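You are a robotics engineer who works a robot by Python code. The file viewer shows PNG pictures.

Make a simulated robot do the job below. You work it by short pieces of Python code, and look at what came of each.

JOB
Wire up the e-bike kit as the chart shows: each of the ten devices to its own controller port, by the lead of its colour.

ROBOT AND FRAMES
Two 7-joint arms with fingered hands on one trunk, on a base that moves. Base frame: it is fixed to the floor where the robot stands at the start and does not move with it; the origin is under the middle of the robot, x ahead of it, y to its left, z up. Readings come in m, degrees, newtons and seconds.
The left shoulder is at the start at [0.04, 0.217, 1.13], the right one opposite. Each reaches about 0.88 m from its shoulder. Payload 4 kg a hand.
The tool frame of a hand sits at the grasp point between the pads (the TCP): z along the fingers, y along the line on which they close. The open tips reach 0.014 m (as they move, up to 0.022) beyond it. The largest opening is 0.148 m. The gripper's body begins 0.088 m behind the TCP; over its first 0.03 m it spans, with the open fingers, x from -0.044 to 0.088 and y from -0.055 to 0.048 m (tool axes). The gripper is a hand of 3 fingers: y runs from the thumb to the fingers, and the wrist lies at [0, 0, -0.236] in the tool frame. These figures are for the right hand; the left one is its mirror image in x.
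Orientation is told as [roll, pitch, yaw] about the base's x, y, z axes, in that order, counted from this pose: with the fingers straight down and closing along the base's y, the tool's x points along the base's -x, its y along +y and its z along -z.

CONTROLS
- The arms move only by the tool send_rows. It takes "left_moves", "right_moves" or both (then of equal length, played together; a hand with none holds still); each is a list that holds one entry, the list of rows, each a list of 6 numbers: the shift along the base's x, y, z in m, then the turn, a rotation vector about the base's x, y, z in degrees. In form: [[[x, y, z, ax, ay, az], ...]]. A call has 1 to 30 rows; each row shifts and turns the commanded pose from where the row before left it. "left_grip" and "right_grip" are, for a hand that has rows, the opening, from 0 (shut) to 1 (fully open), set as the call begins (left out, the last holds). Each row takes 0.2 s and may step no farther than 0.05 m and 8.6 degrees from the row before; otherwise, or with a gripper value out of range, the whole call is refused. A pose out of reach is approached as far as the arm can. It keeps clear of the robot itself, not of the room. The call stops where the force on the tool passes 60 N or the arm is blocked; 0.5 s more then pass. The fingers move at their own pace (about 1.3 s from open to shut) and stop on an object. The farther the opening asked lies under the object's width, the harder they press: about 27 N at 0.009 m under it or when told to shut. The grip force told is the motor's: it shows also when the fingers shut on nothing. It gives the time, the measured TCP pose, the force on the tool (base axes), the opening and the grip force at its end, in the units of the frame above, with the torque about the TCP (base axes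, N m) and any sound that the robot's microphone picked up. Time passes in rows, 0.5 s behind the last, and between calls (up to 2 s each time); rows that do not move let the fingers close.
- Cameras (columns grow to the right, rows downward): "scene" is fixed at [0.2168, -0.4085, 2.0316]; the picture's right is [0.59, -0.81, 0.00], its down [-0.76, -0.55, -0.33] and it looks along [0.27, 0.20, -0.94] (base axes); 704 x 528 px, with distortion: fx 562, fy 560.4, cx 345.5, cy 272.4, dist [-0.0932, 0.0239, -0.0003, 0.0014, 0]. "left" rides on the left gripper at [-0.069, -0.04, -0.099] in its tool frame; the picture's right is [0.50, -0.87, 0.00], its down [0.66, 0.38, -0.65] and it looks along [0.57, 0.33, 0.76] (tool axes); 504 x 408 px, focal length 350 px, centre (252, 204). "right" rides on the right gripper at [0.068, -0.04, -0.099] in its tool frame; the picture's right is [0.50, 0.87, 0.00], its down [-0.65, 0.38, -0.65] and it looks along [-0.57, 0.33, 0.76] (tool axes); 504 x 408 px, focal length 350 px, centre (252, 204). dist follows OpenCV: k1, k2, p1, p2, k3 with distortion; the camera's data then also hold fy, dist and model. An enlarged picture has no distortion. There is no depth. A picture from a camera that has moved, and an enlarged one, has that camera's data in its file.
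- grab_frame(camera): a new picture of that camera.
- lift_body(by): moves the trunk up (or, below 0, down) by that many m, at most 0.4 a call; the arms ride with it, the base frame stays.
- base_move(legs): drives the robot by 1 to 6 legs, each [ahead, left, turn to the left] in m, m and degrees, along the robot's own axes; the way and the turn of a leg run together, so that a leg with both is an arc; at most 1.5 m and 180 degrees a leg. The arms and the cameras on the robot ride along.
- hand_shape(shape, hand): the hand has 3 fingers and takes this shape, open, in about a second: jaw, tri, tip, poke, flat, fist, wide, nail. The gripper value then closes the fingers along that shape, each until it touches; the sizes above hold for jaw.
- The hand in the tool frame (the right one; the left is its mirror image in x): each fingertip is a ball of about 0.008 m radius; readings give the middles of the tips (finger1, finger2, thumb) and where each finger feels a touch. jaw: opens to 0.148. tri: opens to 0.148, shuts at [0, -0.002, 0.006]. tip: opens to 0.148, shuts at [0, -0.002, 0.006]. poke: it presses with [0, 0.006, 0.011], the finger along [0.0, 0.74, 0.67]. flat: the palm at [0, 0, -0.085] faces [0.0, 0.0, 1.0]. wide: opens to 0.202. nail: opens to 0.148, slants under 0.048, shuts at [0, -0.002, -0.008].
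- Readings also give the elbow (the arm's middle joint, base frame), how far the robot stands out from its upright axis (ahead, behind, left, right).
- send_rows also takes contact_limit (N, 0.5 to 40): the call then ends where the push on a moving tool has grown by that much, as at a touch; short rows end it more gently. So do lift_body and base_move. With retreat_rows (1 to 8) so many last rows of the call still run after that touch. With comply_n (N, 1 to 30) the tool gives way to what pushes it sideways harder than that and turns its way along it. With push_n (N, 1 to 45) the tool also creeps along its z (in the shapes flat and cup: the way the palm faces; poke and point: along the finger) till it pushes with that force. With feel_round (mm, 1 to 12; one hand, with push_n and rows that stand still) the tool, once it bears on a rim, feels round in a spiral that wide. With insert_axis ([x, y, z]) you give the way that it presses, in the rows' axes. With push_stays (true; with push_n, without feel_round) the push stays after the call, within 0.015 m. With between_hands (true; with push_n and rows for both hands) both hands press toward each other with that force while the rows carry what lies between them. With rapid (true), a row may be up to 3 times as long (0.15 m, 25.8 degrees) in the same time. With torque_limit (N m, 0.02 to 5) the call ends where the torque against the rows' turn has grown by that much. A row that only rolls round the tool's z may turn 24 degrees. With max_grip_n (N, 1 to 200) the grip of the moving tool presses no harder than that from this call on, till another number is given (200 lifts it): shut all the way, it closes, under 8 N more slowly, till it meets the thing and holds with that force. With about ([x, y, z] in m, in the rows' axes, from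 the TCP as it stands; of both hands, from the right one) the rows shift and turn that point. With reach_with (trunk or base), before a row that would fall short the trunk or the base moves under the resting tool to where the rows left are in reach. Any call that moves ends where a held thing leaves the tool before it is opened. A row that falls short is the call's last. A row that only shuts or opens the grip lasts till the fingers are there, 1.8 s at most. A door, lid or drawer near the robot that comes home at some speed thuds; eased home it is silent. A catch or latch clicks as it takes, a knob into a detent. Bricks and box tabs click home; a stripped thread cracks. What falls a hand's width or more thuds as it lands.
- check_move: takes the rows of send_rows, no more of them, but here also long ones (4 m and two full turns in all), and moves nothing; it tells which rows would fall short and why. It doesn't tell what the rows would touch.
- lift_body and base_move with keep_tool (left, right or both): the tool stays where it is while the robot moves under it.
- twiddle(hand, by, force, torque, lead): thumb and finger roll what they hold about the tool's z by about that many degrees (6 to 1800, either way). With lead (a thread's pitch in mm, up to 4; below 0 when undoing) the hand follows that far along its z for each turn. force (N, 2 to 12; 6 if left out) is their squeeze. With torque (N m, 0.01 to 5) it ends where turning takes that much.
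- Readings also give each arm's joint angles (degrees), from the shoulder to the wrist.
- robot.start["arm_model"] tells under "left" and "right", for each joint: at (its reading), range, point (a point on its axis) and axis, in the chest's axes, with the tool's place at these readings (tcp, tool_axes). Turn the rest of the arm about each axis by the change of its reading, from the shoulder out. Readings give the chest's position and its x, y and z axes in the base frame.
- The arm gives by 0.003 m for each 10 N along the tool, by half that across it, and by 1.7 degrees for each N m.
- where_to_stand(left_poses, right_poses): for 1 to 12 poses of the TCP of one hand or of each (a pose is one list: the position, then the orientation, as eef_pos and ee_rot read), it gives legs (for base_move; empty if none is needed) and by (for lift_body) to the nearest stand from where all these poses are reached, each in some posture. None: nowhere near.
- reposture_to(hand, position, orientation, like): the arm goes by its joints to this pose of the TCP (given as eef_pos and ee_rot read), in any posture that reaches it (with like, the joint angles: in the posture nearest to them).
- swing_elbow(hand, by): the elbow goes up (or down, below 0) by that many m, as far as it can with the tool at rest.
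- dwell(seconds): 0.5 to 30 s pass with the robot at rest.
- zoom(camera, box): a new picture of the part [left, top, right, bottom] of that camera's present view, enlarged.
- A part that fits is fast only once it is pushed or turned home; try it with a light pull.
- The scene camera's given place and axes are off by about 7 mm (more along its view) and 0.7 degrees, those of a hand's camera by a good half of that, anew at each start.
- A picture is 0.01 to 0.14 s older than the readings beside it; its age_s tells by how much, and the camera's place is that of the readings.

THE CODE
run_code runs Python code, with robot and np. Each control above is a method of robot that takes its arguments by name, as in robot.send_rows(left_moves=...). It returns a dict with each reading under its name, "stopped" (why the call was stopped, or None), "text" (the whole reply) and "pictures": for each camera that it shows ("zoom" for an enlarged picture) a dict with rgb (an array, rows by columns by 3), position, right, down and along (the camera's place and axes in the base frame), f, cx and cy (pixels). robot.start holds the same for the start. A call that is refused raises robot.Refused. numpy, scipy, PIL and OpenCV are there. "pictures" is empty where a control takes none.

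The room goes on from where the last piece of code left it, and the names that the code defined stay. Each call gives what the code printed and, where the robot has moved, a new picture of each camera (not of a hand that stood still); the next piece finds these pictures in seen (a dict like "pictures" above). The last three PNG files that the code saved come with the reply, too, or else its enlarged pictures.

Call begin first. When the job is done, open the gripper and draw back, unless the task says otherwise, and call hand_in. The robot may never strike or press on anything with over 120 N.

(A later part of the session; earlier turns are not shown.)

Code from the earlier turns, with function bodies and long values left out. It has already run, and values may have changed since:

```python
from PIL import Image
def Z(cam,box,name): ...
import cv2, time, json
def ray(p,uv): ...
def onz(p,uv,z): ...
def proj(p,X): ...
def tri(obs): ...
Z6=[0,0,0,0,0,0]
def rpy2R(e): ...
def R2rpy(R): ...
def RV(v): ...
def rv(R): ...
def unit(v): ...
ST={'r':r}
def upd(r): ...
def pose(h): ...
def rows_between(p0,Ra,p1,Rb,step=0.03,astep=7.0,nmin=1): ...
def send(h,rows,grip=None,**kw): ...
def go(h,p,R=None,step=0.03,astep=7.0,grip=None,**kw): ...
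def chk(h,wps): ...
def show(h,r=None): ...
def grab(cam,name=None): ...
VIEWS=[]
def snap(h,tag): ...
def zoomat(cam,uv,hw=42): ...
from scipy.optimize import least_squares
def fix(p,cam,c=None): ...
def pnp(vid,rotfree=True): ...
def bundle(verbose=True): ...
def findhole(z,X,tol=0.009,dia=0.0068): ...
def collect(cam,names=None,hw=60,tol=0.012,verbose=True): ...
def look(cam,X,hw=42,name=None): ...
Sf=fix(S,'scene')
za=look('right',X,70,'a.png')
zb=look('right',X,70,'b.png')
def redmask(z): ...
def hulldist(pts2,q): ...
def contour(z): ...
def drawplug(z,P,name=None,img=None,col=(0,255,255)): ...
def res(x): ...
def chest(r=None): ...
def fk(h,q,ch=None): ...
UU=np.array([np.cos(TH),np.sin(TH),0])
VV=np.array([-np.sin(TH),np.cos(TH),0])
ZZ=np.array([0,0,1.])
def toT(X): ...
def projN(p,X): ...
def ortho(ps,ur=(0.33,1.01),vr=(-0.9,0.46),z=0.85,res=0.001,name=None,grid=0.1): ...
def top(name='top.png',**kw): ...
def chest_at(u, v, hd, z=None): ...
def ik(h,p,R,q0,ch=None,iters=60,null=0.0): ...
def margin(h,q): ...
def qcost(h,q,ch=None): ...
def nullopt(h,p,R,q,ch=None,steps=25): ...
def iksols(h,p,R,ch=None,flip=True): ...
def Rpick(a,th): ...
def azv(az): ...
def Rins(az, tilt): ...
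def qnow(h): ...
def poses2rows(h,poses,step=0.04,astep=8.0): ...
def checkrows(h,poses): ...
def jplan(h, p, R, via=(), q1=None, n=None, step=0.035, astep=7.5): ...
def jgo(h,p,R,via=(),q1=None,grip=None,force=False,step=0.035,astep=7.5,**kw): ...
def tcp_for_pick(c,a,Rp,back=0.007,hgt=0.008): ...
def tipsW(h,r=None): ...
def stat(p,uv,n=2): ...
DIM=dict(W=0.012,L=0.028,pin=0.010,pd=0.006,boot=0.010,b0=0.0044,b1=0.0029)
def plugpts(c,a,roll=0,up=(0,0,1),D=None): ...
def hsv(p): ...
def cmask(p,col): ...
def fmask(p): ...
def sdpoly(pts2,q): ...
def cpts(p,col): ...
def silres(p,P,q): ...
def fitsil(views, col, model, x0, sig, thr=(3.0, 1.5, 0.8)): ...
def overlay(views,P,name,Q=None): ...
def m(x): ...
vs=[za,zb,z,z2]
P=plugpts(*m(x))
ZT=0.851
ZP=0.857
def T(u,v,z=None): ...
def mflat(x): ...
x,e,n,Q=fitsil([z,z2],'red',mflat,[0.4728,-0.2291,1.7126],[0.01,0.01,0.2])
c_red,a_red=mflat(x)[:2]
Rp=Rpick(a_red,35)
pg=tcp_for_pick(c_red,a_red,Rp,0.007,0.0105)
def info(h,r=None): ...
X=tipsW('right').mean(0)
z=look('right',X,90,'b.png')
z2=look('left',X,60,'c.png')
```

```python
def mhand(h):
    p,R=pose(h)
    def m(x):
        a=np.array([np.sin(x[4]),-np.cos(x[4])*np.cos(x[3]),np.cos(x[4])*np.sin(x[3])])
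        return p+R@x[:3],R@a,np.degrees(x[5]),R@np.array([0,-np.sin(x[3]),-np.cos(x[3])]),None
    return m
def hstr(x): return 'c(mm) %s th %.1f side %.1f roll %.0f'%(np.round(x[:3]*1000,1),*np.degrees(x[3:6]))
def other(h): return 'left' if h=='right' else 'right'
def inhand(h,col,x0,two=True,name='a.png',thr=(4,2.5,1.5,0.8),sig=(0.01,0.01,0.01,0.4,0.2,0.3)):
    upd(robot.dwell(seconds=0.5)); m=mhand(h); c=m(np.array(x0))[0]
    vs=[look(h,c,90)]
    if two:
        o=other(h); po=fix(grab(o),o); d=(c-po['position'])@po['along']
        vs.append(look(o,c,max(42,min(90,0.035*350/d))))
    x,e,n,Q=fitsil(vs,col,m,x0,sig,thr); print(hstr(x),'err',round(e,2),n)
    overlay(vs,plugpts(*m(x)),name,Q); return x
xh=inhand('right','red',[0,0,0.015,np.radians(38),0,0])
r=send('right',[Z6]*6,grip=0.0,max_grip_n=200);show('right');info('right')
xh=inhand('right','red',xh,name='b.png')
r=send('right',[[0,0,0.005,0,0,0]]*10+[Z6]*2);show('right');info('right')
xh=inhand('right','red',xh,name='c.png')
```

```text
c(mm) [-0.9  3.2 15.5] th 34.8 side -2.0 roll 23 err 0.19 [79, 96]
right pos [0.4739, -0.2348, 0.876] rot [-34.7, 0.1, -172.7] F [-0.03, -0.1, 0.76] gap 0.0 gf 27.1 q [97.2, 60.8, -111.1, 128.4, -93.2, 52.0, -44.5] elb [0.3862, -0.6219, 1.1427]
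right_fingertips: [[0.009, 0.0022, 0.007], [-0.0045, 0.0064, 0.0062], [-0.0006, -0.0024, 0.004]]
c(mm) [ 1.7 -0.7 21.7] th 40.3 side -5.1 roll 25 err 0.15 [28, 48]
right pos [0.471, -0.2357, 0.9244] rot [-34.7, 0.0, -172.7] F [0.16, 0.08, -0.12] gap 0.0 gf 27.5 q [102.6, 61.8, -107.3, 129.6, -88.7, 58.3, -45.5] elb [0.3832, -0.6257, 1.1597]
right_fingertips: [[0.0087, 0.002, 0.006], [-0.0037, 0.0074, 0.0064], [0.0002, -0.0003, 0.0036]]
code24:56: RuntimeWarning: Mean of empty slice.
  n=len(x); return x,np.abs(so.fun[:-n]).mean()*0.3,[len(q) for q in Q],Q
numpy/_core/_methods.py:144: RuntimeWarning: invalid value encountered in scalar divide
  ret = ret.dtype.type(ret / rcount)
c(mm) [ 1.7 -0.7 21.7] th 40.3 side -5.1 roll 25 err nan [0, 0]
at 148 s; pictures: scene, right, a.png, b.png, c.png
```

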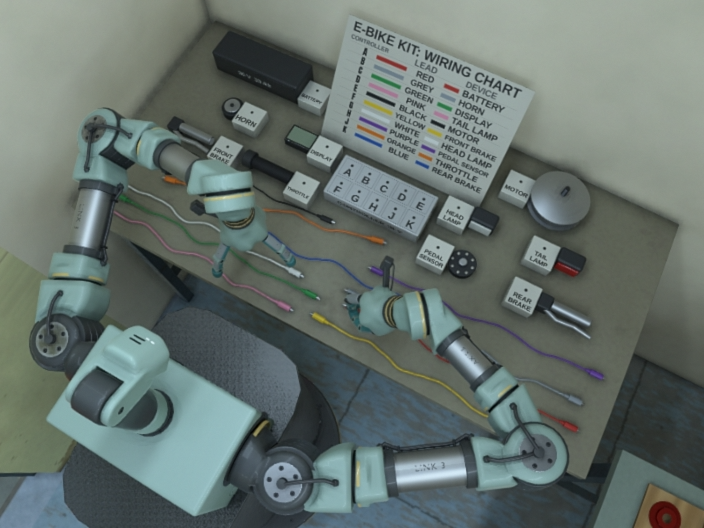

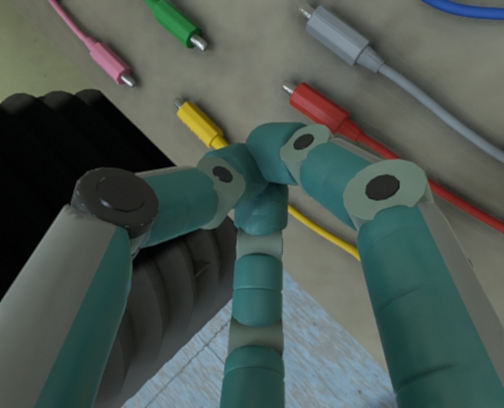

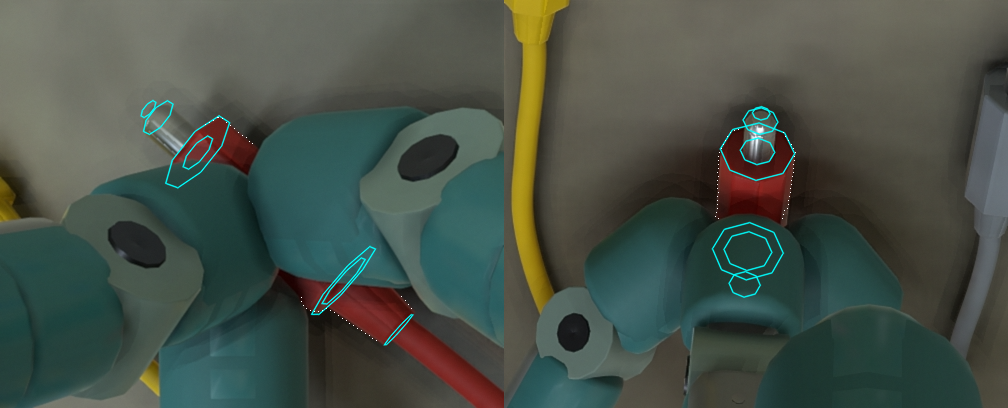

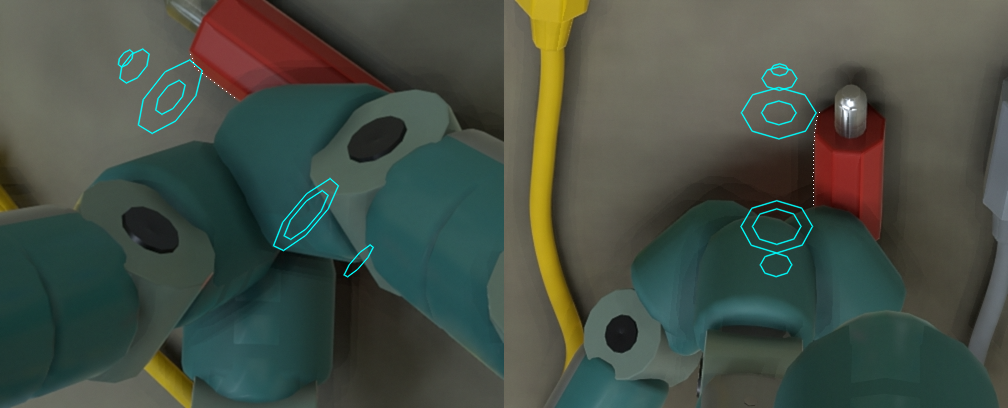

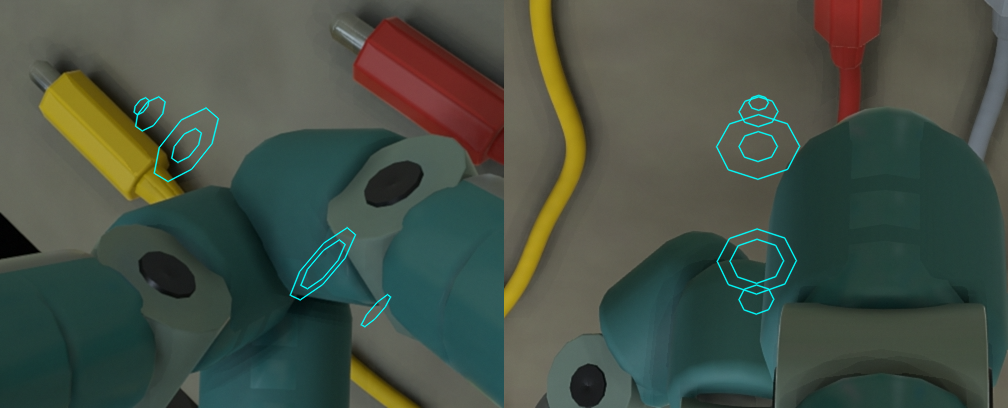

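```python
def settle(): return upd(robot.dwell(seconds=0.5))
def findflat(cam,col,c0,a0,name=None,search=0.02,asearch=30,hw=None,extra=()):
    # coarse template search in the rectified mask, then silhouette fit
    p0=fix(grab(cam),cam); d=(c0-p0['position'])@p0['along']
    hw=hw or max(42 if cam!='scene' else 58,min(150,(0.028+search*0.7)*p0['f']/d))
    z=fix(zoomat(cam,proj(p0,c0),hw),cam); m=cmask(z,col).astype(np.float32); f=fmask(z)
    sc=cv2.GaussianBlur(np.where(m>0,1.0,np.where(f>0,0.25,0)).astype(np.float32),(0,0),1.5)
    an0=np.arctan2(a0[1],a0[0]); best=None; H,W=m.shape
    loc=[(s,t,1) for s in np.arange(-0.012,0.0121,0.003) for t in (-0.004,0,0.004)]+[(s,0,1) for s in (-0.017,-0.02,-0.023)]
    loc+=[(s,t,-0.6) for s in np.arange(-0.012,0.0121,0.004) for t in (-0.010,0.010)]+[(0.019,t,-1) for t in (-0.005,0,0.005)]+[(s,t,-1) for s in (-0.019,-0.023) for t in (-0.0065,0.0065)]
    loc=np.array(loc); g=np.arange(-search,search+1e-6,0.001); G=np.stack(np.meshgrid(g,g),-1).reshape(-1,2)+c0[:2]
    for an in an0+np.radians(np.arange(-asearch,asearch+1,5)):
        off=loc[:,:1]*[np.cos(an),np.sin(an)]+loc[:,1:2]*[-np.sin(an),np.cos(an)]
        X=np.concatenate([G[:,None,:]+off[None],np.full((len(G),len(loc),1),ZP)],-1)
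        uv=projN(z,X)[0].astype(int); ok=(uv[...,0]>=0)&(uv[...,0]<W)&(uv[...,1]>=0)&(uv[...,1]<H)
        v=np.where(ok,sc[np.clip(uv[...,1],0,H-1),np.clip(uv[...,0],0,W-1)],0.25)@loc[:,2]
        i=v.argmax()
        if best is None or v[i]>best[0]: best=(v[i],np.r_[G[i],an])
    vs=[z]+list(extra)
    x,e,n,Q=fitsil(vs,col,mflat,best[1],[0.006,0.006,0.2],(2.5,1.5,0.8))
    c,a=mflat(x)[:2]
    print(col,'score %.0f/30'%best[0],'T',toT(c)[:2],'ang %.1f'%(np.degrees(x[2])-8),'err %.2f'%e,n,'moved',np.round((c-c0)[:2]*1000,1))
    if name: overlay(vs,plugpts(c,a),name,Q)
    return c,a,best[0],e,n[0]
def quiet_send(h,rows,grip=None,**kw):
    a={h+'_moves':[rows]}
    if grip is not None: a[h+'_grip']=grip
    return upd(robot.send_rows(**a,**kw))
def tcp_for_pick(c,a,Rp,back=0.005,hgt=0.0090):
    mid=np.array([c[0],c[1],ZT+hgt])-unit([a[0],a[1],0])*back
    return mid-Rp@np.array([0,0.0066,0.0055])
def goto(h,p,R=None,tol=0.0012,**kw):
    go(h,p,R,**kw); settle()
    pp,RR=pose(h)
    if np.linalg.norm(pp-p)>tol: go(h,p,R); settle()
r=send('right',[Z6]*4,grip=0.3)
c_red,a_red=findflat('right','red',c_red+0.012*UU,a_red,'a.png')[:2]
TH_=43
Rp=Rpick(a_red,TH_); pg=tcp_for_pick(c_red,a_red,Rp)
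go('right',pg+[0,0,0.016],Rp);settle()
c_red,a_red=findflat('right','red',c_red,a_red,'b.png',search=0.006,asearch=10)[:2]
Rp=Rpick(a_red,TH_); pg=tcp_for_pick(c_red,a_red,Rp)
go('right',pg+[0,0,0.016],Rp,grip=0.12);settle();show('right');print(pg)
r=quiet_send('right',[[0,0,-0.003,0,0,0]]*4+[[0,0,-0.001,0,0,0]]*8,contact_limit=2.0);print(r['stopped']);show('right');info('right')
z=look('right',c_red,90,'c.png')
```

```text
red score 18/30 T [ 0.4498 -0.2869] ang 96.1 err 0.09 [83] moved [1.3 5.8]
red score 30/30 T [ 0.4495 -0.286 ] ang 95.3 err 0.06 [253] moved [-0.4  0.8]
right pos [0.4863, -0.2248, 0.8855] rot [-43.0, -0.2, -166.5] F [-0.32, 0.03, 0.21] gap 0.017 gf 0.0 q [91.1, 60.6, -105.0, 120.0, -77.0, 53.2, -66.8] elb [0.3902, -0.619, 1.1218]
[ 0.4858 -0.2245  0.8685]
stopped in row 12 (right hand): the force on the tool changed by as much as was asked; the commanded pose now lies on the row's line, as far along as the tool got
right pos [0.4882, -0.2247, 0.8688] rot [-43.0, -0.2, -166.6] F [-0.3, -0.6, 0.7] gap 0.0176 gf 0.1 q [91.3, 60.0, -108.2, 119.4, -76.0, 50.4, -67.9] elb [0.3935, -0.6176, 1.1222]
right_fingertips: [[0.0145, 0.0081, 0.0061], [-0.0141, 0.0084, 0.0055], [0.0002, -0.0174, 0.0064]]
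right_touch: [[0.0182, 0.0142, 0.009], -, -]
at 155 s; pictures: scene, right, a.png, b.png, c.png
```

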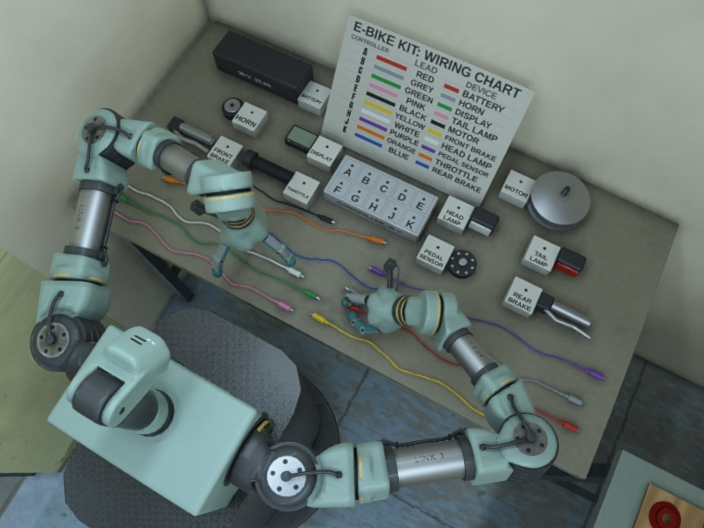

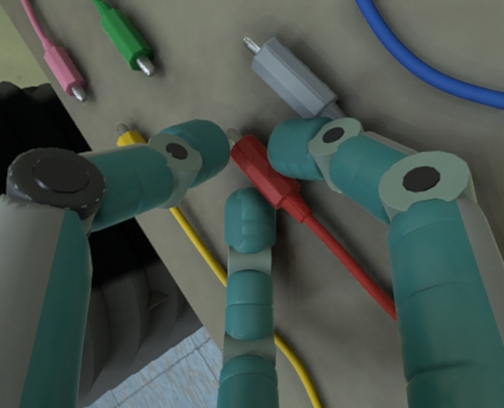

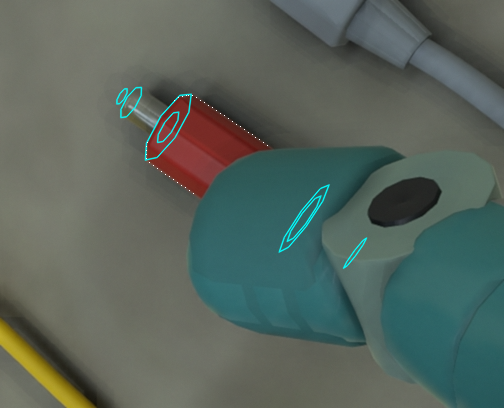

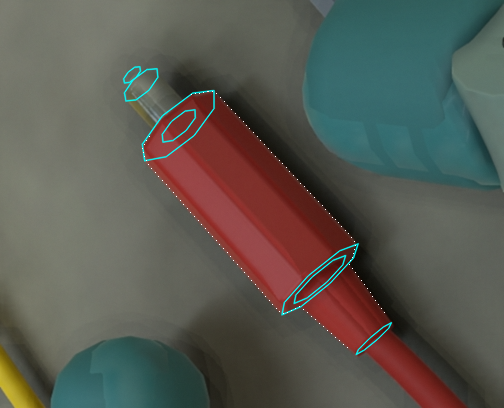

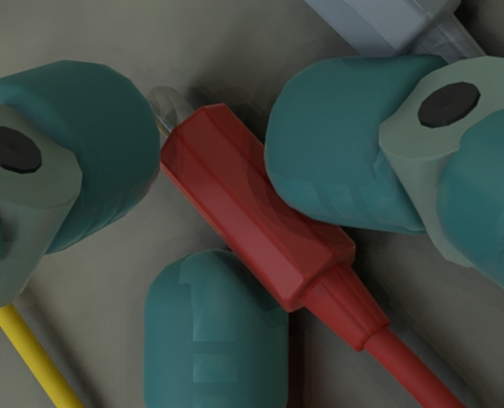

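```python
r=quiet_send('right',[Z6]*4,grip=0.075);show('right');info('right')
r=quiet_send('right',[[0,0,-0.0007,0,0,0]]*5,contact_limit=2.0);print(r['stopped']);show('right');info('right')
r=quiet_send('right',[Z6]*7,grip=0.03,max_grip_n=15);show('right');info('right')
xh=inhand('right','red',[0,0.002,0.012,np.radians(43),0,0],name='a.png')
r=send('right',[[0,0,0.002,0,0,0]]*5+[Z6]*2);show('right');info('right')
xh=inhand('right','red',xh,name='b.png')
```

```text
right pos [0.4872, -0.2247, 0.8699] rot [-43.2, -0.2, -166.5] F [0.13, 0.05, 0.21] gap 0.0094 gf 0.1 q [91.3, 60.0, -108.1, 119.4, -76.0, 50.4, -67.9] elb [0.3931, -0.6171, 1.1194]
right_fingertips: [[0.0125, 0.0078, 0.0068], [-0.0129, 0.0079, 0.0062], [-0.0001, -0.0138, 0.0057]]
right_touch: [[0.0081, 0.0089, 0.0078], [-0.0076, 0.0102, 0.0122], -]
stopped in row 5 (right hand): the force on the tool changed by as much as was asked; the commanded pose now lies on the row's line, as far along as the tool got
right pos [0.4874, -0.2255, 0.8685] rot [-43.2, -0.2, -166.6] F [-1.0, 0.8, 3.7] gap 0.0106 gf 0.1 q [91.1, 60.0, -108.1, 119.3, -76.0, 50.4, -68.1] elb [0.3935, -0.6153, 1.1191]
right_fingertips: [[0.0127, 0.0077, 0.006], [-0.0137, 0.0072, 0.0061], [-0.0001, -0.0138, 0.0057]]
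right_touch: [[0.0069, 0.0078, 0.0088], [-0.0071, 0.0092, 0.0092], -]
right pos [0.4857, -0.2254, 0.8685] rot [-43.1, -0.2, -166.6] F [0.21, -0.15, 1.13] gap 0.0074 gf 9.5 q [91.2, 60.1, -108.2, 119.5, -76.1, 50.3, -67.9] elb [0.3935, -0.6153, 1.1191]
right_fingertips: [[0.0101, 0.0022, 0.0051], [-0.0102, 0.0028, 0.005], [0.0005, -0.0046, 0.0025]]
right_touch: [[0.0054, 0.0027, 0.0076], [-0.0041, 0.0026, 0.0073], -]
c(mm) [ 0.5  3.1 13.3] th 41.3 side -0.3 roll -3 err 0.22 [82, 79]
right pos [0.4873, -0.2246, 0.8782] rot [-43.1, -0.2, -166.6] F [-0.29, -0.16, -0.17] gap 0.008 gf 9.8 q [92.2, 60.2, -107.6, 119.9, -75.9, 51.4, -67.2] elb [0.3912, -0.6232, 1.1259]
right_fingertips: [[0.0101, 0.0022, 0.0051], [-0.0102, 0.0028, 0.005], [0.0005, -0.0046, 0.0025]]
right_touch: [[0.0059, 0.003, 0.0075], [-0.005, 0.0022, 0.0085], -]
c(mm) [-0.6  2.5 13.6] th 42.7 side 0.1 roll -5 err 0.15 [76, 81]
at 164 s; pictures: scene, right, a.png, b.png
```

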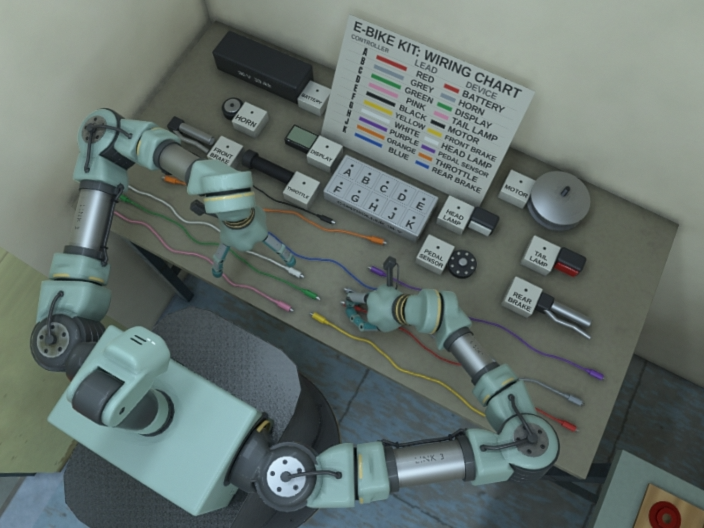

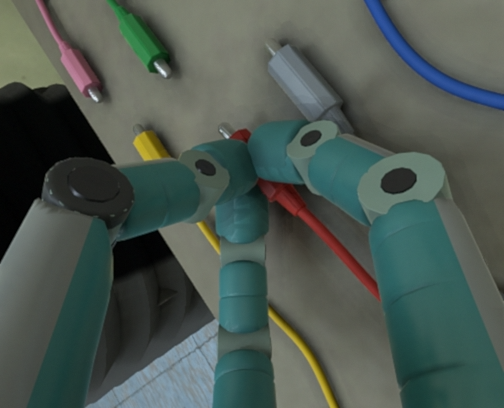

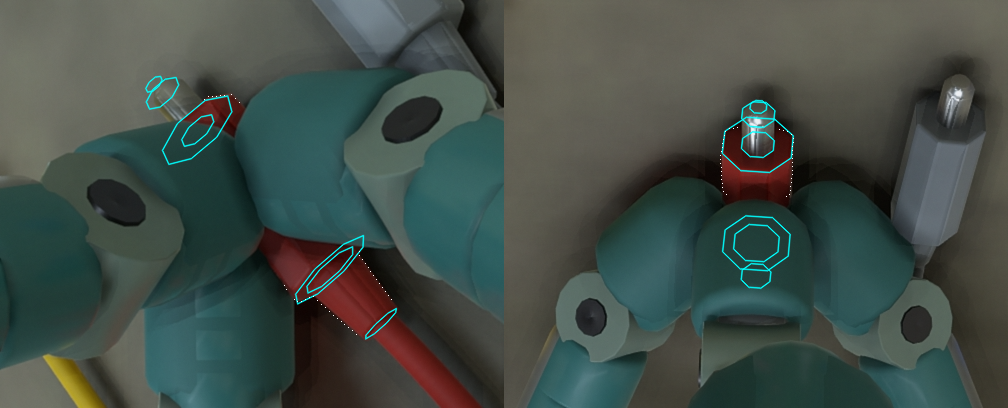

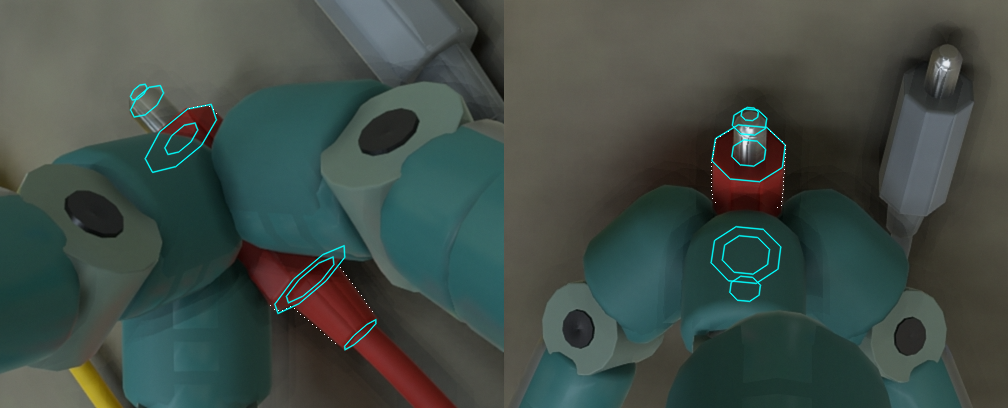

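```python
r=send('right',[[0,0,0.004,0,0,0]]*4+[Z6]*2);show('right');info('right')
xh=inhand('right','red',xh,name='a.png')
upd(robot.dwell(seconds=15));show('right');info('right')
xh=inhand('right','red',xh,name='b.png')
```

```text
right pos [0.4868, -0.2242, 0.8944] rot [-43.1, -0.2, -166.6] F [0.07, -0.32, -0.36] gap 0.0079 gf 9.6 q [94.0, 60.6, -106.5, 120.5, -75.5, 53.4, -66.6] elb [0.3905, -0.6212, 1.1303]
right_fingertips: [[0.0101, 0.0022, 0.0051], [-0.0102, 0.0028, 0.005], [0.0005, -0.0046, 0.0025]]
right_touch: [[0.0055, 0.0023, 0.0081], [-0.0044, 0.0034, 0.0081], -]
c(mm) [ 0.2  2.1 13.9] th 37.4 side 0.2 roll -3 err 0.14 [73, 86]
right pos [0.4868, -0.2242, 0.8942] rot [-43.1, -0.2, -166.6] F [-0.02, -0.15, -0.09] gap 0.0079 gf 9.9 q [94.0, 60.6, -106.5, 120.5, -75.4, 53.4, -66.6] elb [0.3905, -0.6212, 1.1303]
right_fingertips: [[0.0101, 0.0022, 0.0051], [-0.0102, 0.0028, 0.005], [0.0005, -0.0046, 0.0025]]
right_touch: [[0.0056, 0.0035, 0.0077], [-0.005, 0.003, 0.0081], -]
c(mm) [ 0.1  2.1 13.8] th 37.3 side 0.3 roll -4 err 0.12 [75, 81]
at 181 s; pictures: scene, right, a.png, b.png
```

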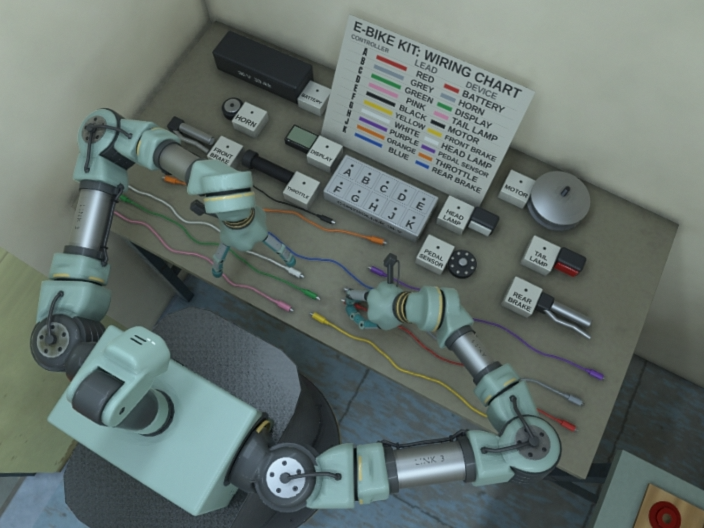

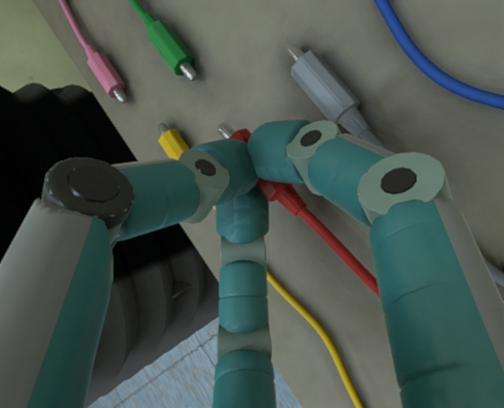

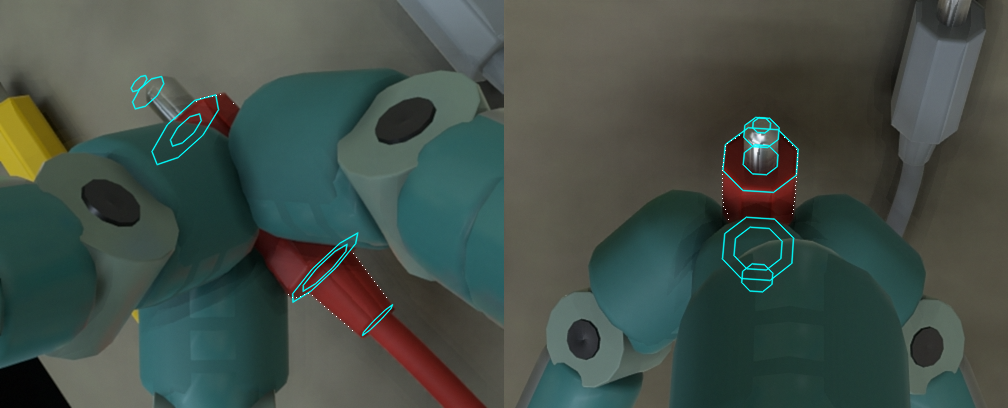

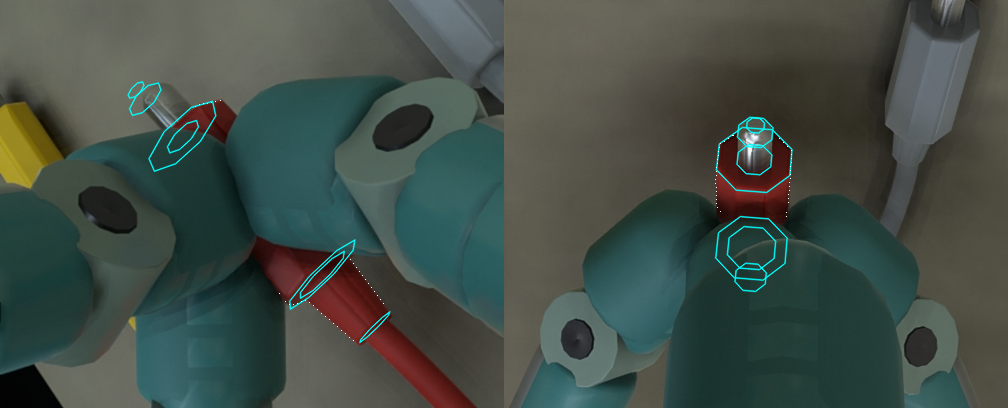

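```python
CAMT={}
for h in ['left','right']:
    settle(); p=fix(grab(h),h); pp,RR=pose(h)
    CAMT[h]=(RR.T@(p['position']-pp),RR.T@np.c_[p['right'],p['down'],p['along']])
    print(h,CAMT[h])
def campose(h,target,az,el,dist,roll=0):
    # camera looks toward azimuth az, el degrees below the horizontal
    al=azv(az)*np.cos(np.radians(el))-ZZ*np.sin(np.radians(el)); dn=unit(ZZ-al*(ZZ@al)) if el<89 else azv(az)
    M=RV(al*roll)@np.c_[np.cross(dn,al),dn,al]; R=M@CAMT[h][1].T; U,_,Vt=np.linalg.svd(R);R=U@Vt
    return np.array(target)-al*dist-R@CAMT[h][0],R
def up(p,name):
    Image.fromarray(np.ascontiguousarray(p['rgb'][::-1,::-1])).save(name)
tg=T(0.47,-0.28,0.89)
pl_,Rl_=campose('left',tg,-90,22,0.33); print(toT(pl_),R2rpy(Rl_))
print(jgo('left',pl_,Rl_));show('left')
p0,Ra=pose('right')
for az in (0,):
    Rt=Rins(az,47); ps,q1=jplan('right',T(0.47,-0.28,0.915),Rt); print(q1.round(0),len(ps),checkrows('right',ps))
    for p,R in ps[::3]: print(toT(p),toT(R@np.array([0,-0.73,0.68])).round(2),toT(R[:,2]).round(2))
up(grab('left'),'a.png')
```

```text
left (array([-0.0666, -0.04  , -0.0999]), array([[ 0.5004,  0.654 ,  0.5674],
       [-0.8658,  0.3731,  0.3335],
       [ 0.0064, -0.6582,  0.7529]]))
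right (array([ 0.0669, -0.0374, -0.098 ]), array([[ 0.4984, -0.6519, -0.5715],
       [ 0.8669,  0.381 ,  0.3214],
       [ 0.0082, -0.6557,  0.755 ]]))
[ 0.4693 -0.0885  0.9595] [ 13.9086  23.1899 130.9801]
True
left pos [0.4768, -0.0205, 0.9581] rot [14.1, 23.5, 131.0] F [0.3, 0.4, 0.0] gap 0.1476 gf 0.1 q [77.6, 38.5, -63.9, 122.8, -116.6, 100.6, 82.0] elb [0.3566, 0.3271, 1.0753]
Traceback (most recent call last):
  File "code31", line 19, in <module>
    Rt=Rins(az,47); ps,q1=jplan('right',T(0.47,-0.28,0.915),Rt); print(q1.round(0),len(ps),checkrows('right',ps))
                          ~~~~~^^^^^^^^^^^^^^^^^^^^^^^^^^^^^^^^
  File "code21", line 18, in jplan
    q1=so[0][1]
       ~~^^^
IndexError: list index out of range
at 184 s; pictures: scene, left
```

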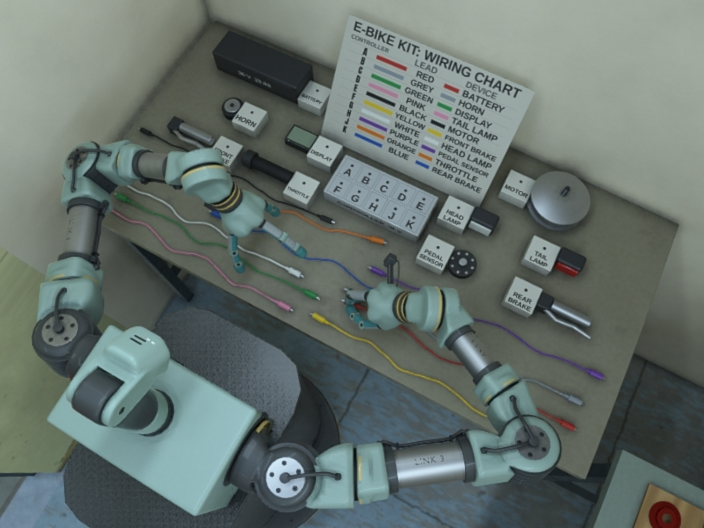

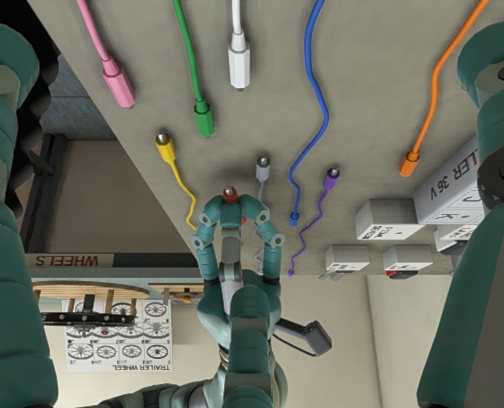

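```python
p0,Ra=pose('right')
r=quiet_send('right',[[0,0,-0.004,0,0,0]]*5+[[0,0,-0.001,0,0,0]]*8,contact_limit=2.0);print(r['stopped']);show('right');info('right')
r=quiet_send('right',[Z6]*5,grip=0.25);r=send('right',[[0,0,0.008,0,0,0]]*2);settle()
c_red,a_red=findflat('right','red',c_red,a_red,None,search=0.008,asearch=15)[:2]
TH_=53
Rp=Rpick(a_red,TH_); pg=tcp_for_pick(c_red,a_red,Rp,0.007)
go('right',pg+[0,0,0.016],Rp);settle()
c_red,a_red=findflat('right','red',c_red,a_red,None,search=0.006,asearch=10)[:2]
Rp=Rpick(a_red,TH_); pg=tcp_for_pick(c_red,a_red,Rp,0.007)
go('right',pg+[0,0,0.016],Rp,grip=0.12);settle();show('right');print(pg)
r=quiet_send('right',[[0,0,-0.003,0,0,0]]*4+[[0,0,-0.001,0,0,0]]*8,contact_limit=2.0);print(r['stopped']);show('right');info('right');print(tipsW('right'))
up(look('left',c_red,80),'a.png')
```

```text
stopped in row 13 (right hand): the force on the tool changed by as much as was asked; the commanded pose now lies on the row's line, as far along as the tool got
right pos [0.4875, -0.2245, 0.8685] rot [-43.1, -0.2, -166.5] F [0.8, 0.6, 1.5] gap 0.0079 gf 9.8 q [90.5, 60.1, -107.2, 119.3, -76.6, 50.9, -67.8] elb [0.3932, -0.6159, 1.1177]
right_fingertips: [[0.0101, 0.0022, 0.0051], [-0.0102, 0.0028, 0.005], [0.0005, -0.0046, 0.0025]]
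right_touch: [[0.0054, 0.0031, 0.0079], [-0.0055, 0.0024, 0.0078], -]
red score 30/30 T [ 0.4525 -0.2829] ang 95.0 err 0.08 [213] moved [2.5 3.5]
red score 30/30 T [ 0.4507 -0.2832] ang 95.2 err 0.08 [257] moved [-1.7 -0.5]
right pos [0.4875, -0.2248, 0.8845] rot [-52.7, -0.1, -166.6] F [-0.13, -0.06, 0.27] gap 0.0182 gf 0.1 q [83.9, 63.5, -101.0, 116.7, -64.3, 50.6, -81.2] elb [0.3739, -0.6305, 1.0981]
[ 0.4874 -0.2249  0.8686]
stopped in row 10 (right hand): the force on the tool changed by as much as was asked; the commanded pose now lies on the row's line, as far along as the tool got
right pos [0.4884, -0.2247, 0.8687] rot [-52.7, -0.1, -166.6] F [0.4, 0.6, 0.9] gap 0.017 gf 0.0 q [81.7, 62.8, -101.0, 115.6, -64.4, 49.5, -82.5] elb [0.3775, -0.629, 1.0912]
right_fingertips: [[0.0145, 0.0078, 0.0055], [-0.0156, 0.0078, 0.0061], [-0.0002, -0.0169, 0.0057]]
right_touch: [[0.0174, 0.0154, 0.0111], -, -]
[[ 0.5026 -0.2217  0.8591]
 [ 0.4732 -0.2282  0.8588]
 [ 0.4848 -0.2104  0.8787]]
at 196 s; pictures: scene, right, a.png
```

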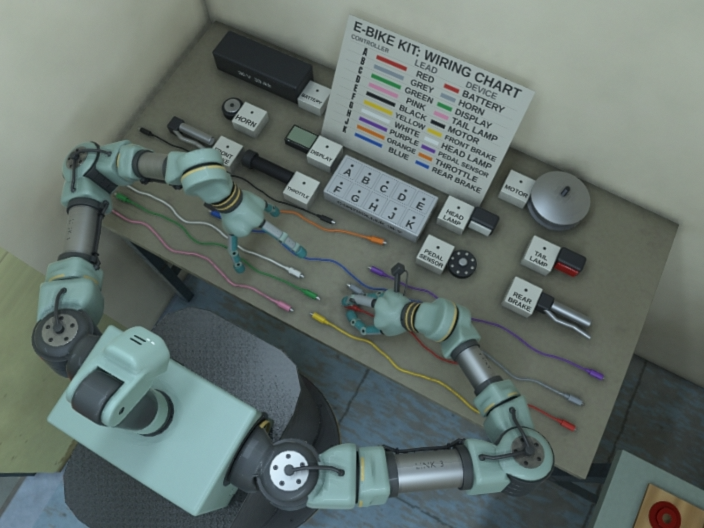

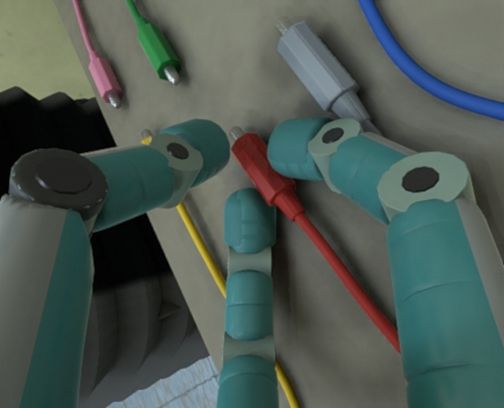

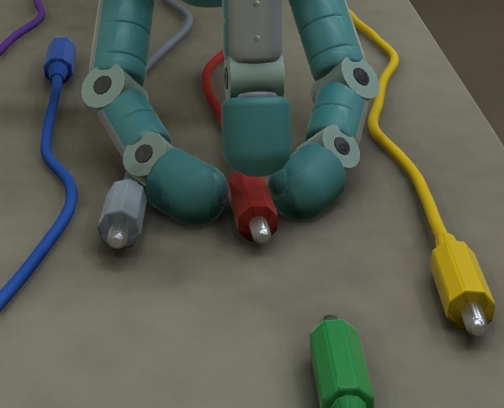

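```python
def depth(h,x):
    r=ST['r']; t=[k for k in (r.get(h+'_touch') or [])[:2] if k is not None and not isinstance(k,str)]
    a=np.array([0,-np.cos(x[3]),np.sin(x[3])]); n=np.array([0,-np.sin(x[3]),-np.cos(x[3])])
    tp=np.array(r[h+'_fingertips'])[:2].mean(0)-x[:3]
    print('tips rel plug: axial %.1f, off-axis %.1f'%(tp@a*1000,tp@n*1000),'touch',[np.round([(np.array(k)-x[:3])@a*1000,(np.array(k)-x[:3])@n*1000],1) for k in t])
r=quiet_send('right',[Z6]*4,grip=0.08);show('right');info('right');print(r.get('right_touch'))
r=quiet_send('right',[[0,0,-0.0007,0,0,0]]*4,contact_limit=2.0);print(r['stopped']);show('right');info('right')
r=quiet_send('right',[[0,0,-0.0008,0,0,0]]*4+[Z6]*4,grip=0.03,max_grip_n=15);show('right');info('right');print(tipsW('right'))
xh=inhand('right','red',[0,0.002,0.012,np.radians(53),0,0],name='a.png');depth('right',xh)
r=send('right',[[0,0,0.003,0,0,0]]*8+[Z6]*2);show('right');info('right')
xh=inhand('right','red',xh,name='b.png');depth('right',xh)
```

```text
right pos [0.4879, -0.225, 0.8689] rot [-52.8, -0.1, -166.6] F [0.13, -0.04, 0.57] gap 0.0111 gf 0.0 q [81.7, 62.8, -101.0, 115.6, -64.3, 49.6, -82.6] elb [0.3785, -0.6288, 1.0925]
right_fingertips: [[0.0136, 0.0074, 0.0073], [-0.0141, 0.0079, 0.0064], [-0.0004, -0.0137, 0.0058]]
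right_touch: [[0.0119, 0.0115, 0.0103], [-0.0107, 0.0118, 0.0083], -]
[[0.0119, 0.0115, 0.0103], [-0.0107, 0.0118, 0.0083], None]
stopped in row 4 (right hand): the force on the tool changed by as much as was asked; the commanded pose now lies on the row's line, as far along as the tool got
right pos [0.4886, -0.2246, 0.8683] rot [-52.7, -0.1, -166.6] F [-0.8, 0.2, 1.8] gap 0.0121 gf 0.0 q [81.6, 62.7, -101.0, 115.4, -64.4, 49.6, -82.6] elb [0.378, -0.6284, 1.0924]
right_fingertips: [[0.013, 0.007, 0.0063], [-0.0127, 0.0081, 0.0063], [-0.0004, -0.0137, 0.0058]]
right_touch: [[0.0072, 0.0094, 0.0079], [-0.0094, 0.009, 0.0081], -]
right pos [0.4893, -0.2239, 0.8674] rot [-52.8, 0.0, -166.6] F [0.29, 0.53, 4.47] gap 0.0103 gf 15.3 q [81.3, 62.8, -100.9, 115.4, -64.3, 49.4, -83.0] elb [0.3785, -0.6306, 1.0911]
right_fingertips: [[0.01, 0.0012, 0.0033], [-0.0096, 0.0013, 0.0038], [-0.0001, -0.0042, 0.0003]]
right_touch: [[0.0061, 0.0025, 0.0068], [-0.006, 0.0018, 0.0066], -]
[[ 0.4986 -0.2197  0.8644]
 [ 0.4794 -0.2239  0.8641]
 [ 0.4886 -0.2212  0.8706]]
c(mm) [-2.4  2.8 15.7] th 43.3 side 4.1 roll 0 err 0.26 [71, 81]
tips rel plug: axial -7.2, off-axis 9.9 touch [array([-6. ,  5.4]), array([-5.9,  6.5])]
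right pos [0.4875, -0.2245, 0.8889] rot [-52.7, -0.1, -166.6] F [-0.63, -0.07, -0.78] gap 0.0102 gf 15.2 q [83.8, 63.5, -100.0, 116.8, -64.8, 51.4, -80.5] elb [0.3739, -0.6324, 1.0957]
right_fingertips: [[0.0104, 0.0024, 0.0041], [-0.0097, 0.0018, 0.004], [-0.0001, -0.0042, 0.0003]]
right_touch: [[0.0062, 0.0031, 0.0078], [-0.0058, 0.0028, 0.0083], -]
c(mm) [-0.9  2.7 15. ] th 43.3 side 4.6 roll -4 err 0.17 [78, 86]
tips rel plug: axial -7.0, off-axis 8.4 touch [array([-5. ,  5.1]), array([-4.7,  4.3])]
at 205 s; pictures: scene, right, a.png, b.png
```

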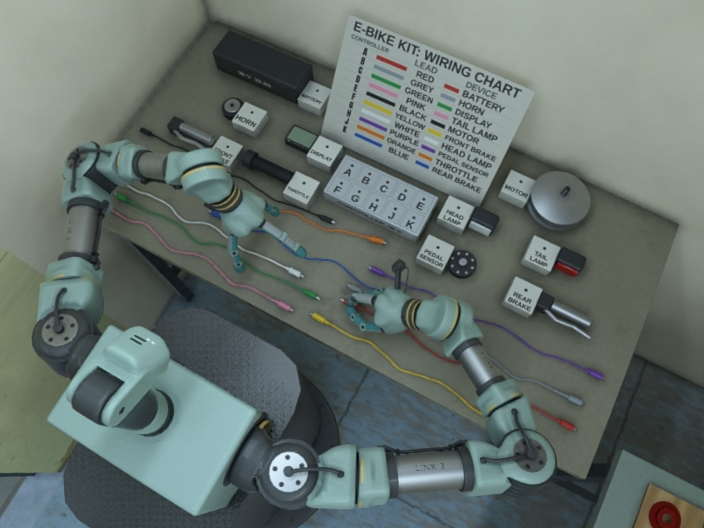

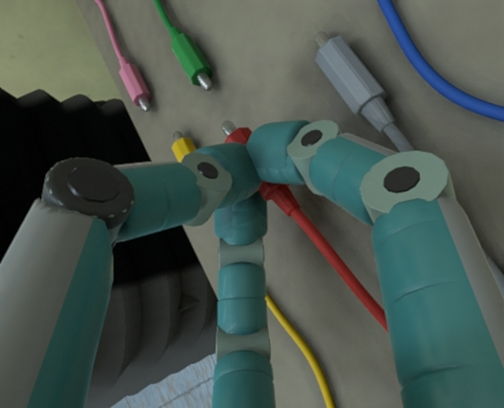

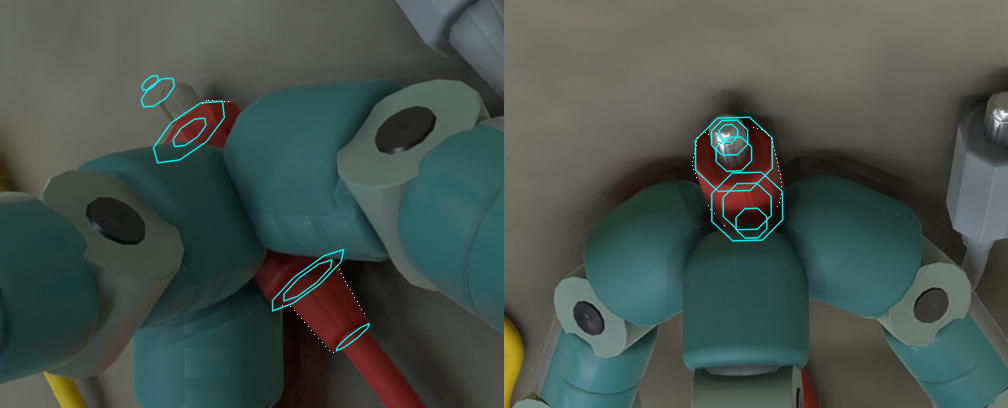

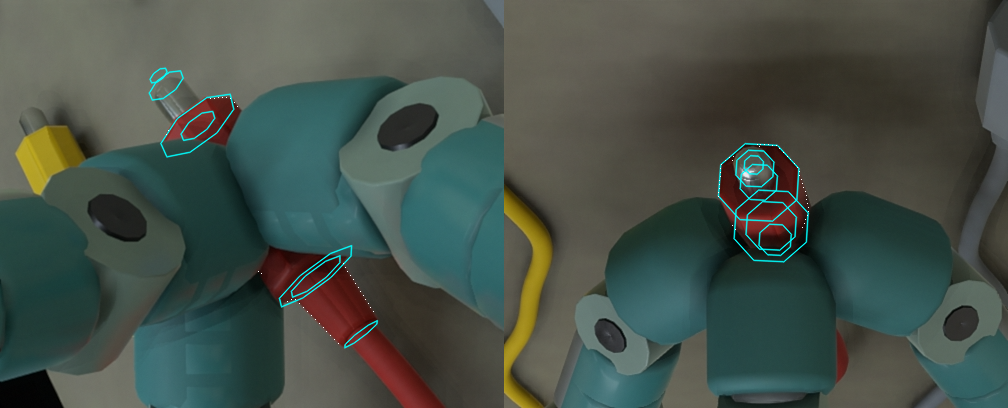

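```python
print(jgo('left',*campose('left',T(0.55,-0.22,0.92),-80,22,0.33)))
for az in (0,20,40):
    Rt=Rins(az,45)
    so=iksols('right',T(0.56,-0.22,0.93),Rt); print(az,[(c,q.round(0)) for c,q in so])
Rt=Rins(20,45)
ps,q1=jplan('right',T(0.56,-0.22,0.93),Rt,via=[T(0.50,-0.26,0.925)]); print(q1.round(0),len(ps),checkrows('right',ps))
for p,R in ps[::3]: print(toT(p),toT(R@np.array([0,-0.73,0.68])).round(2),toT(R[:,2]).round(2))
```

```text
True
0 [(np.float64(6.2), array([ 101.,   23., -109.,  131.,   80., -108.,  148.])), (np.float64(22.8), array([ 117.,   15., -128.,  131., -158.,   86.,  -76.])), (np.float64(27.6), array([  71.,   24.,  -75.,  131.,  157.,  145., -150.])), (np.float64(2015.0), array([  28.,  -22.,  -17.,  131.,   42., -160.,   68.]))]
20 [(np.float64(8.6), array([ 108.,   31., -118.,  134.,   60.,  -77.,  122.])), (np.float64(812.4), array([ 48.,  21., -43., 134., 157., 139., 171.]))]
40 [(np.float64(4.5), array([ 107.,   41., -119.,  130.,   56.,  -51.,   87.])), (np.float64(8.7), array([  98.,   43., -106.,  130., -149.,   59., -132.])), (np.float64(1622.5), array([ 37.,  10., -17., 130., 161., 144., 129.]))]
[ 108.   31. -118.  134.   60.  -77.  122.] 51 (True, 'every row is in reach')
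[ 0.455  -0.2885  0.8911] [0.01 0.97 0.22] [-0.05  0.83 -0.56]
[ 0.46   -0.2853  0.8949] [0.16 0.94 0.28] [-0.02  0.87 -0.49]
[ 0.465  -0.2822  0.8986] [0.32 0.89 0.31] [ 0.02  0.9  -0.43]
[ 0.47   -0.279   0.9024] [0.47 0.83 0.31] [ 0.06  0.93 -0.37]
[ 0.475  -0.2758  0.9061] [0.61 0.75 0.27] [ 0.11  0.94 -0.32]
[ 0.48   -0.2727  0.9099] [0.72 0.66 0.2 ] [ 0.16  0.95 -0.28]
[ 0.4849 -0.2695  0.9137] [0.82 0.57 0.1 ] [ 0.21  0.94 -0.25]
[ 0.4899 -0.2664  0.9174] [ 0.88  0.47 -0.02] [ 0.27  0.93 -0.24]
[ 0.4949 -0.2632  0.9212] [ 0.91  0.38 -0.16] [ 0.32  0.92 -0.23]
[ 0.4999 -0.26    0.9249] [ 0.9  0.3 -0.3] [ 0.38  0.89 -0.24]
[ 0.5057 -0.2562  0.9255] [ 0.87  0.22 -0.44] [ 0.43  0.86 -0.26]
[ 0.5115 -0.2523  0.926 ] [ 0.8   0.16 -0.58] [ 0.48  0.83 -0.29]
[ 0.5174 -0.2484  0.9264] [ 0.71  0.1  -0.69] [ 0.52  0.78 -0.33]
[ 0.5232 -0.2445  0.9269] [ 0.6   0.05 -0.79] [ 0.56  0.73 -0.38]
[ 0.529  -0.2407  0.9274] [ 0.49  0.02 -0.87] [ 0.59  0.68 -0.44]
[ 0.5406 -0.2329  0.9284] [ 0.25 -0.02 -0.97] [ 0.64  0.54 -0.55]
[ 0.5522 -0.2252  0.9294] [ 0.06 -0.02 -1.  ] [ 0.66  0.37 -0.65]
at 207 s; pictures: scene, left
```

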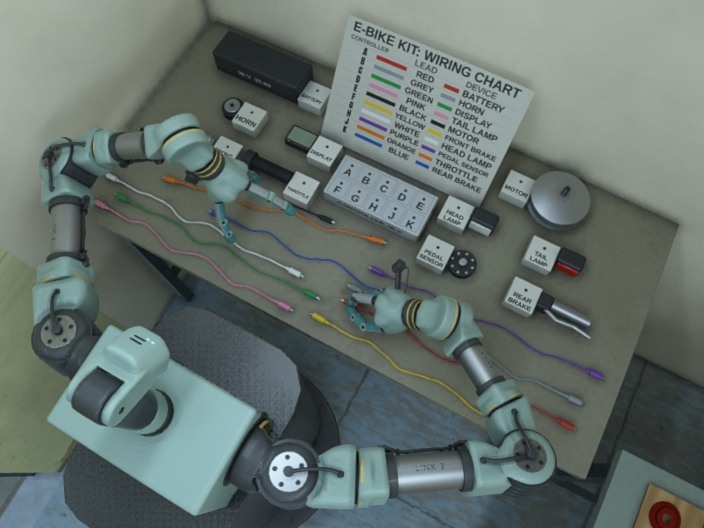

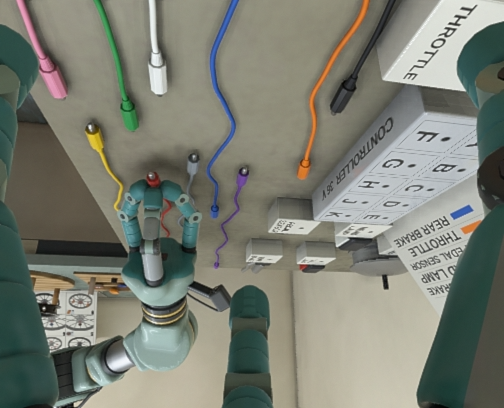

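```python
ortho([Sf],ur=(0.58,1.01),vr=(-0.82,0.42),z=0.885,name='a.png',grid=0.05)
V18=fix(VIEWS[18],'left');V17=fix(VIEWS[17],'right');V1=fix(VIEWS[1],'right')
# chart: bottom edge on the table, side edges at fixed v
bl=toT(onz(Sf,(320,136),ZT));br=toT(onz(Sf,(481,206),ZT));print(bl,br)
def onv(p,uv,v):
    o,d=ray(p,uv); return o+d*(v-o@VV)/(d@VV)
print('chart top left',toT(onv(Sf,(349,14),bl[1])))
tl=onv(Sf,(349,14),bl[1]);print('top right',toT(onz(Sf,(534,91),tl[2])))
for zz in (0.91,0.92,0.93,0.94):
    print(zz,[toT(onz(Sf,uv,zz))[:2] for uv in [(228,30),(312,64),(298,87),(213,51)]],toT(onz(Sf,(560,197),zz))[:2])
print([toT(onz(Sf,uv,ZT))[:2] for uv in [(216,69),(295,102)]])
```

```text
[ 0.8003 -0.0121  0.851 ] [ 0.8107 -0.4367  0.851 ]
chart top left [ 0.9523 -0.0121  1.1133]
top right [ 0.952  -0.43    1.1133]
0.91 [array([0.9385, 0.3329]), array([0.9419, 0.0865]), array([0.8655, 0.0823]), array([0.8637, 0.3298])] [ 0.8843 -0.5858]
0.92 [array([0.9315, 0.3261]), array([0.9349, 0.0819]), array([0.8592, 0.0777]), array([0.8574, 0.323 ])] [ 0.8778 -0.5844]
0.93 [array([0.9246, 0.3192]), array([0.9279, 0.0772]), array([0.8529, 0.073 ]), array([0.8511, 0.3162])] [ 0.8714 -0.5831]
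0.94 [array([0.9177, 0.3124]), array([0.921 , 0.0726]), array([0.8466, 0.0684]), array([0.8449, 0.3093])] [ 0.8649 -0.5818]
[array([0.8543, 0.3299]), array([0.8589, 0.0931])]
at 207 s; pictures: a.png
```

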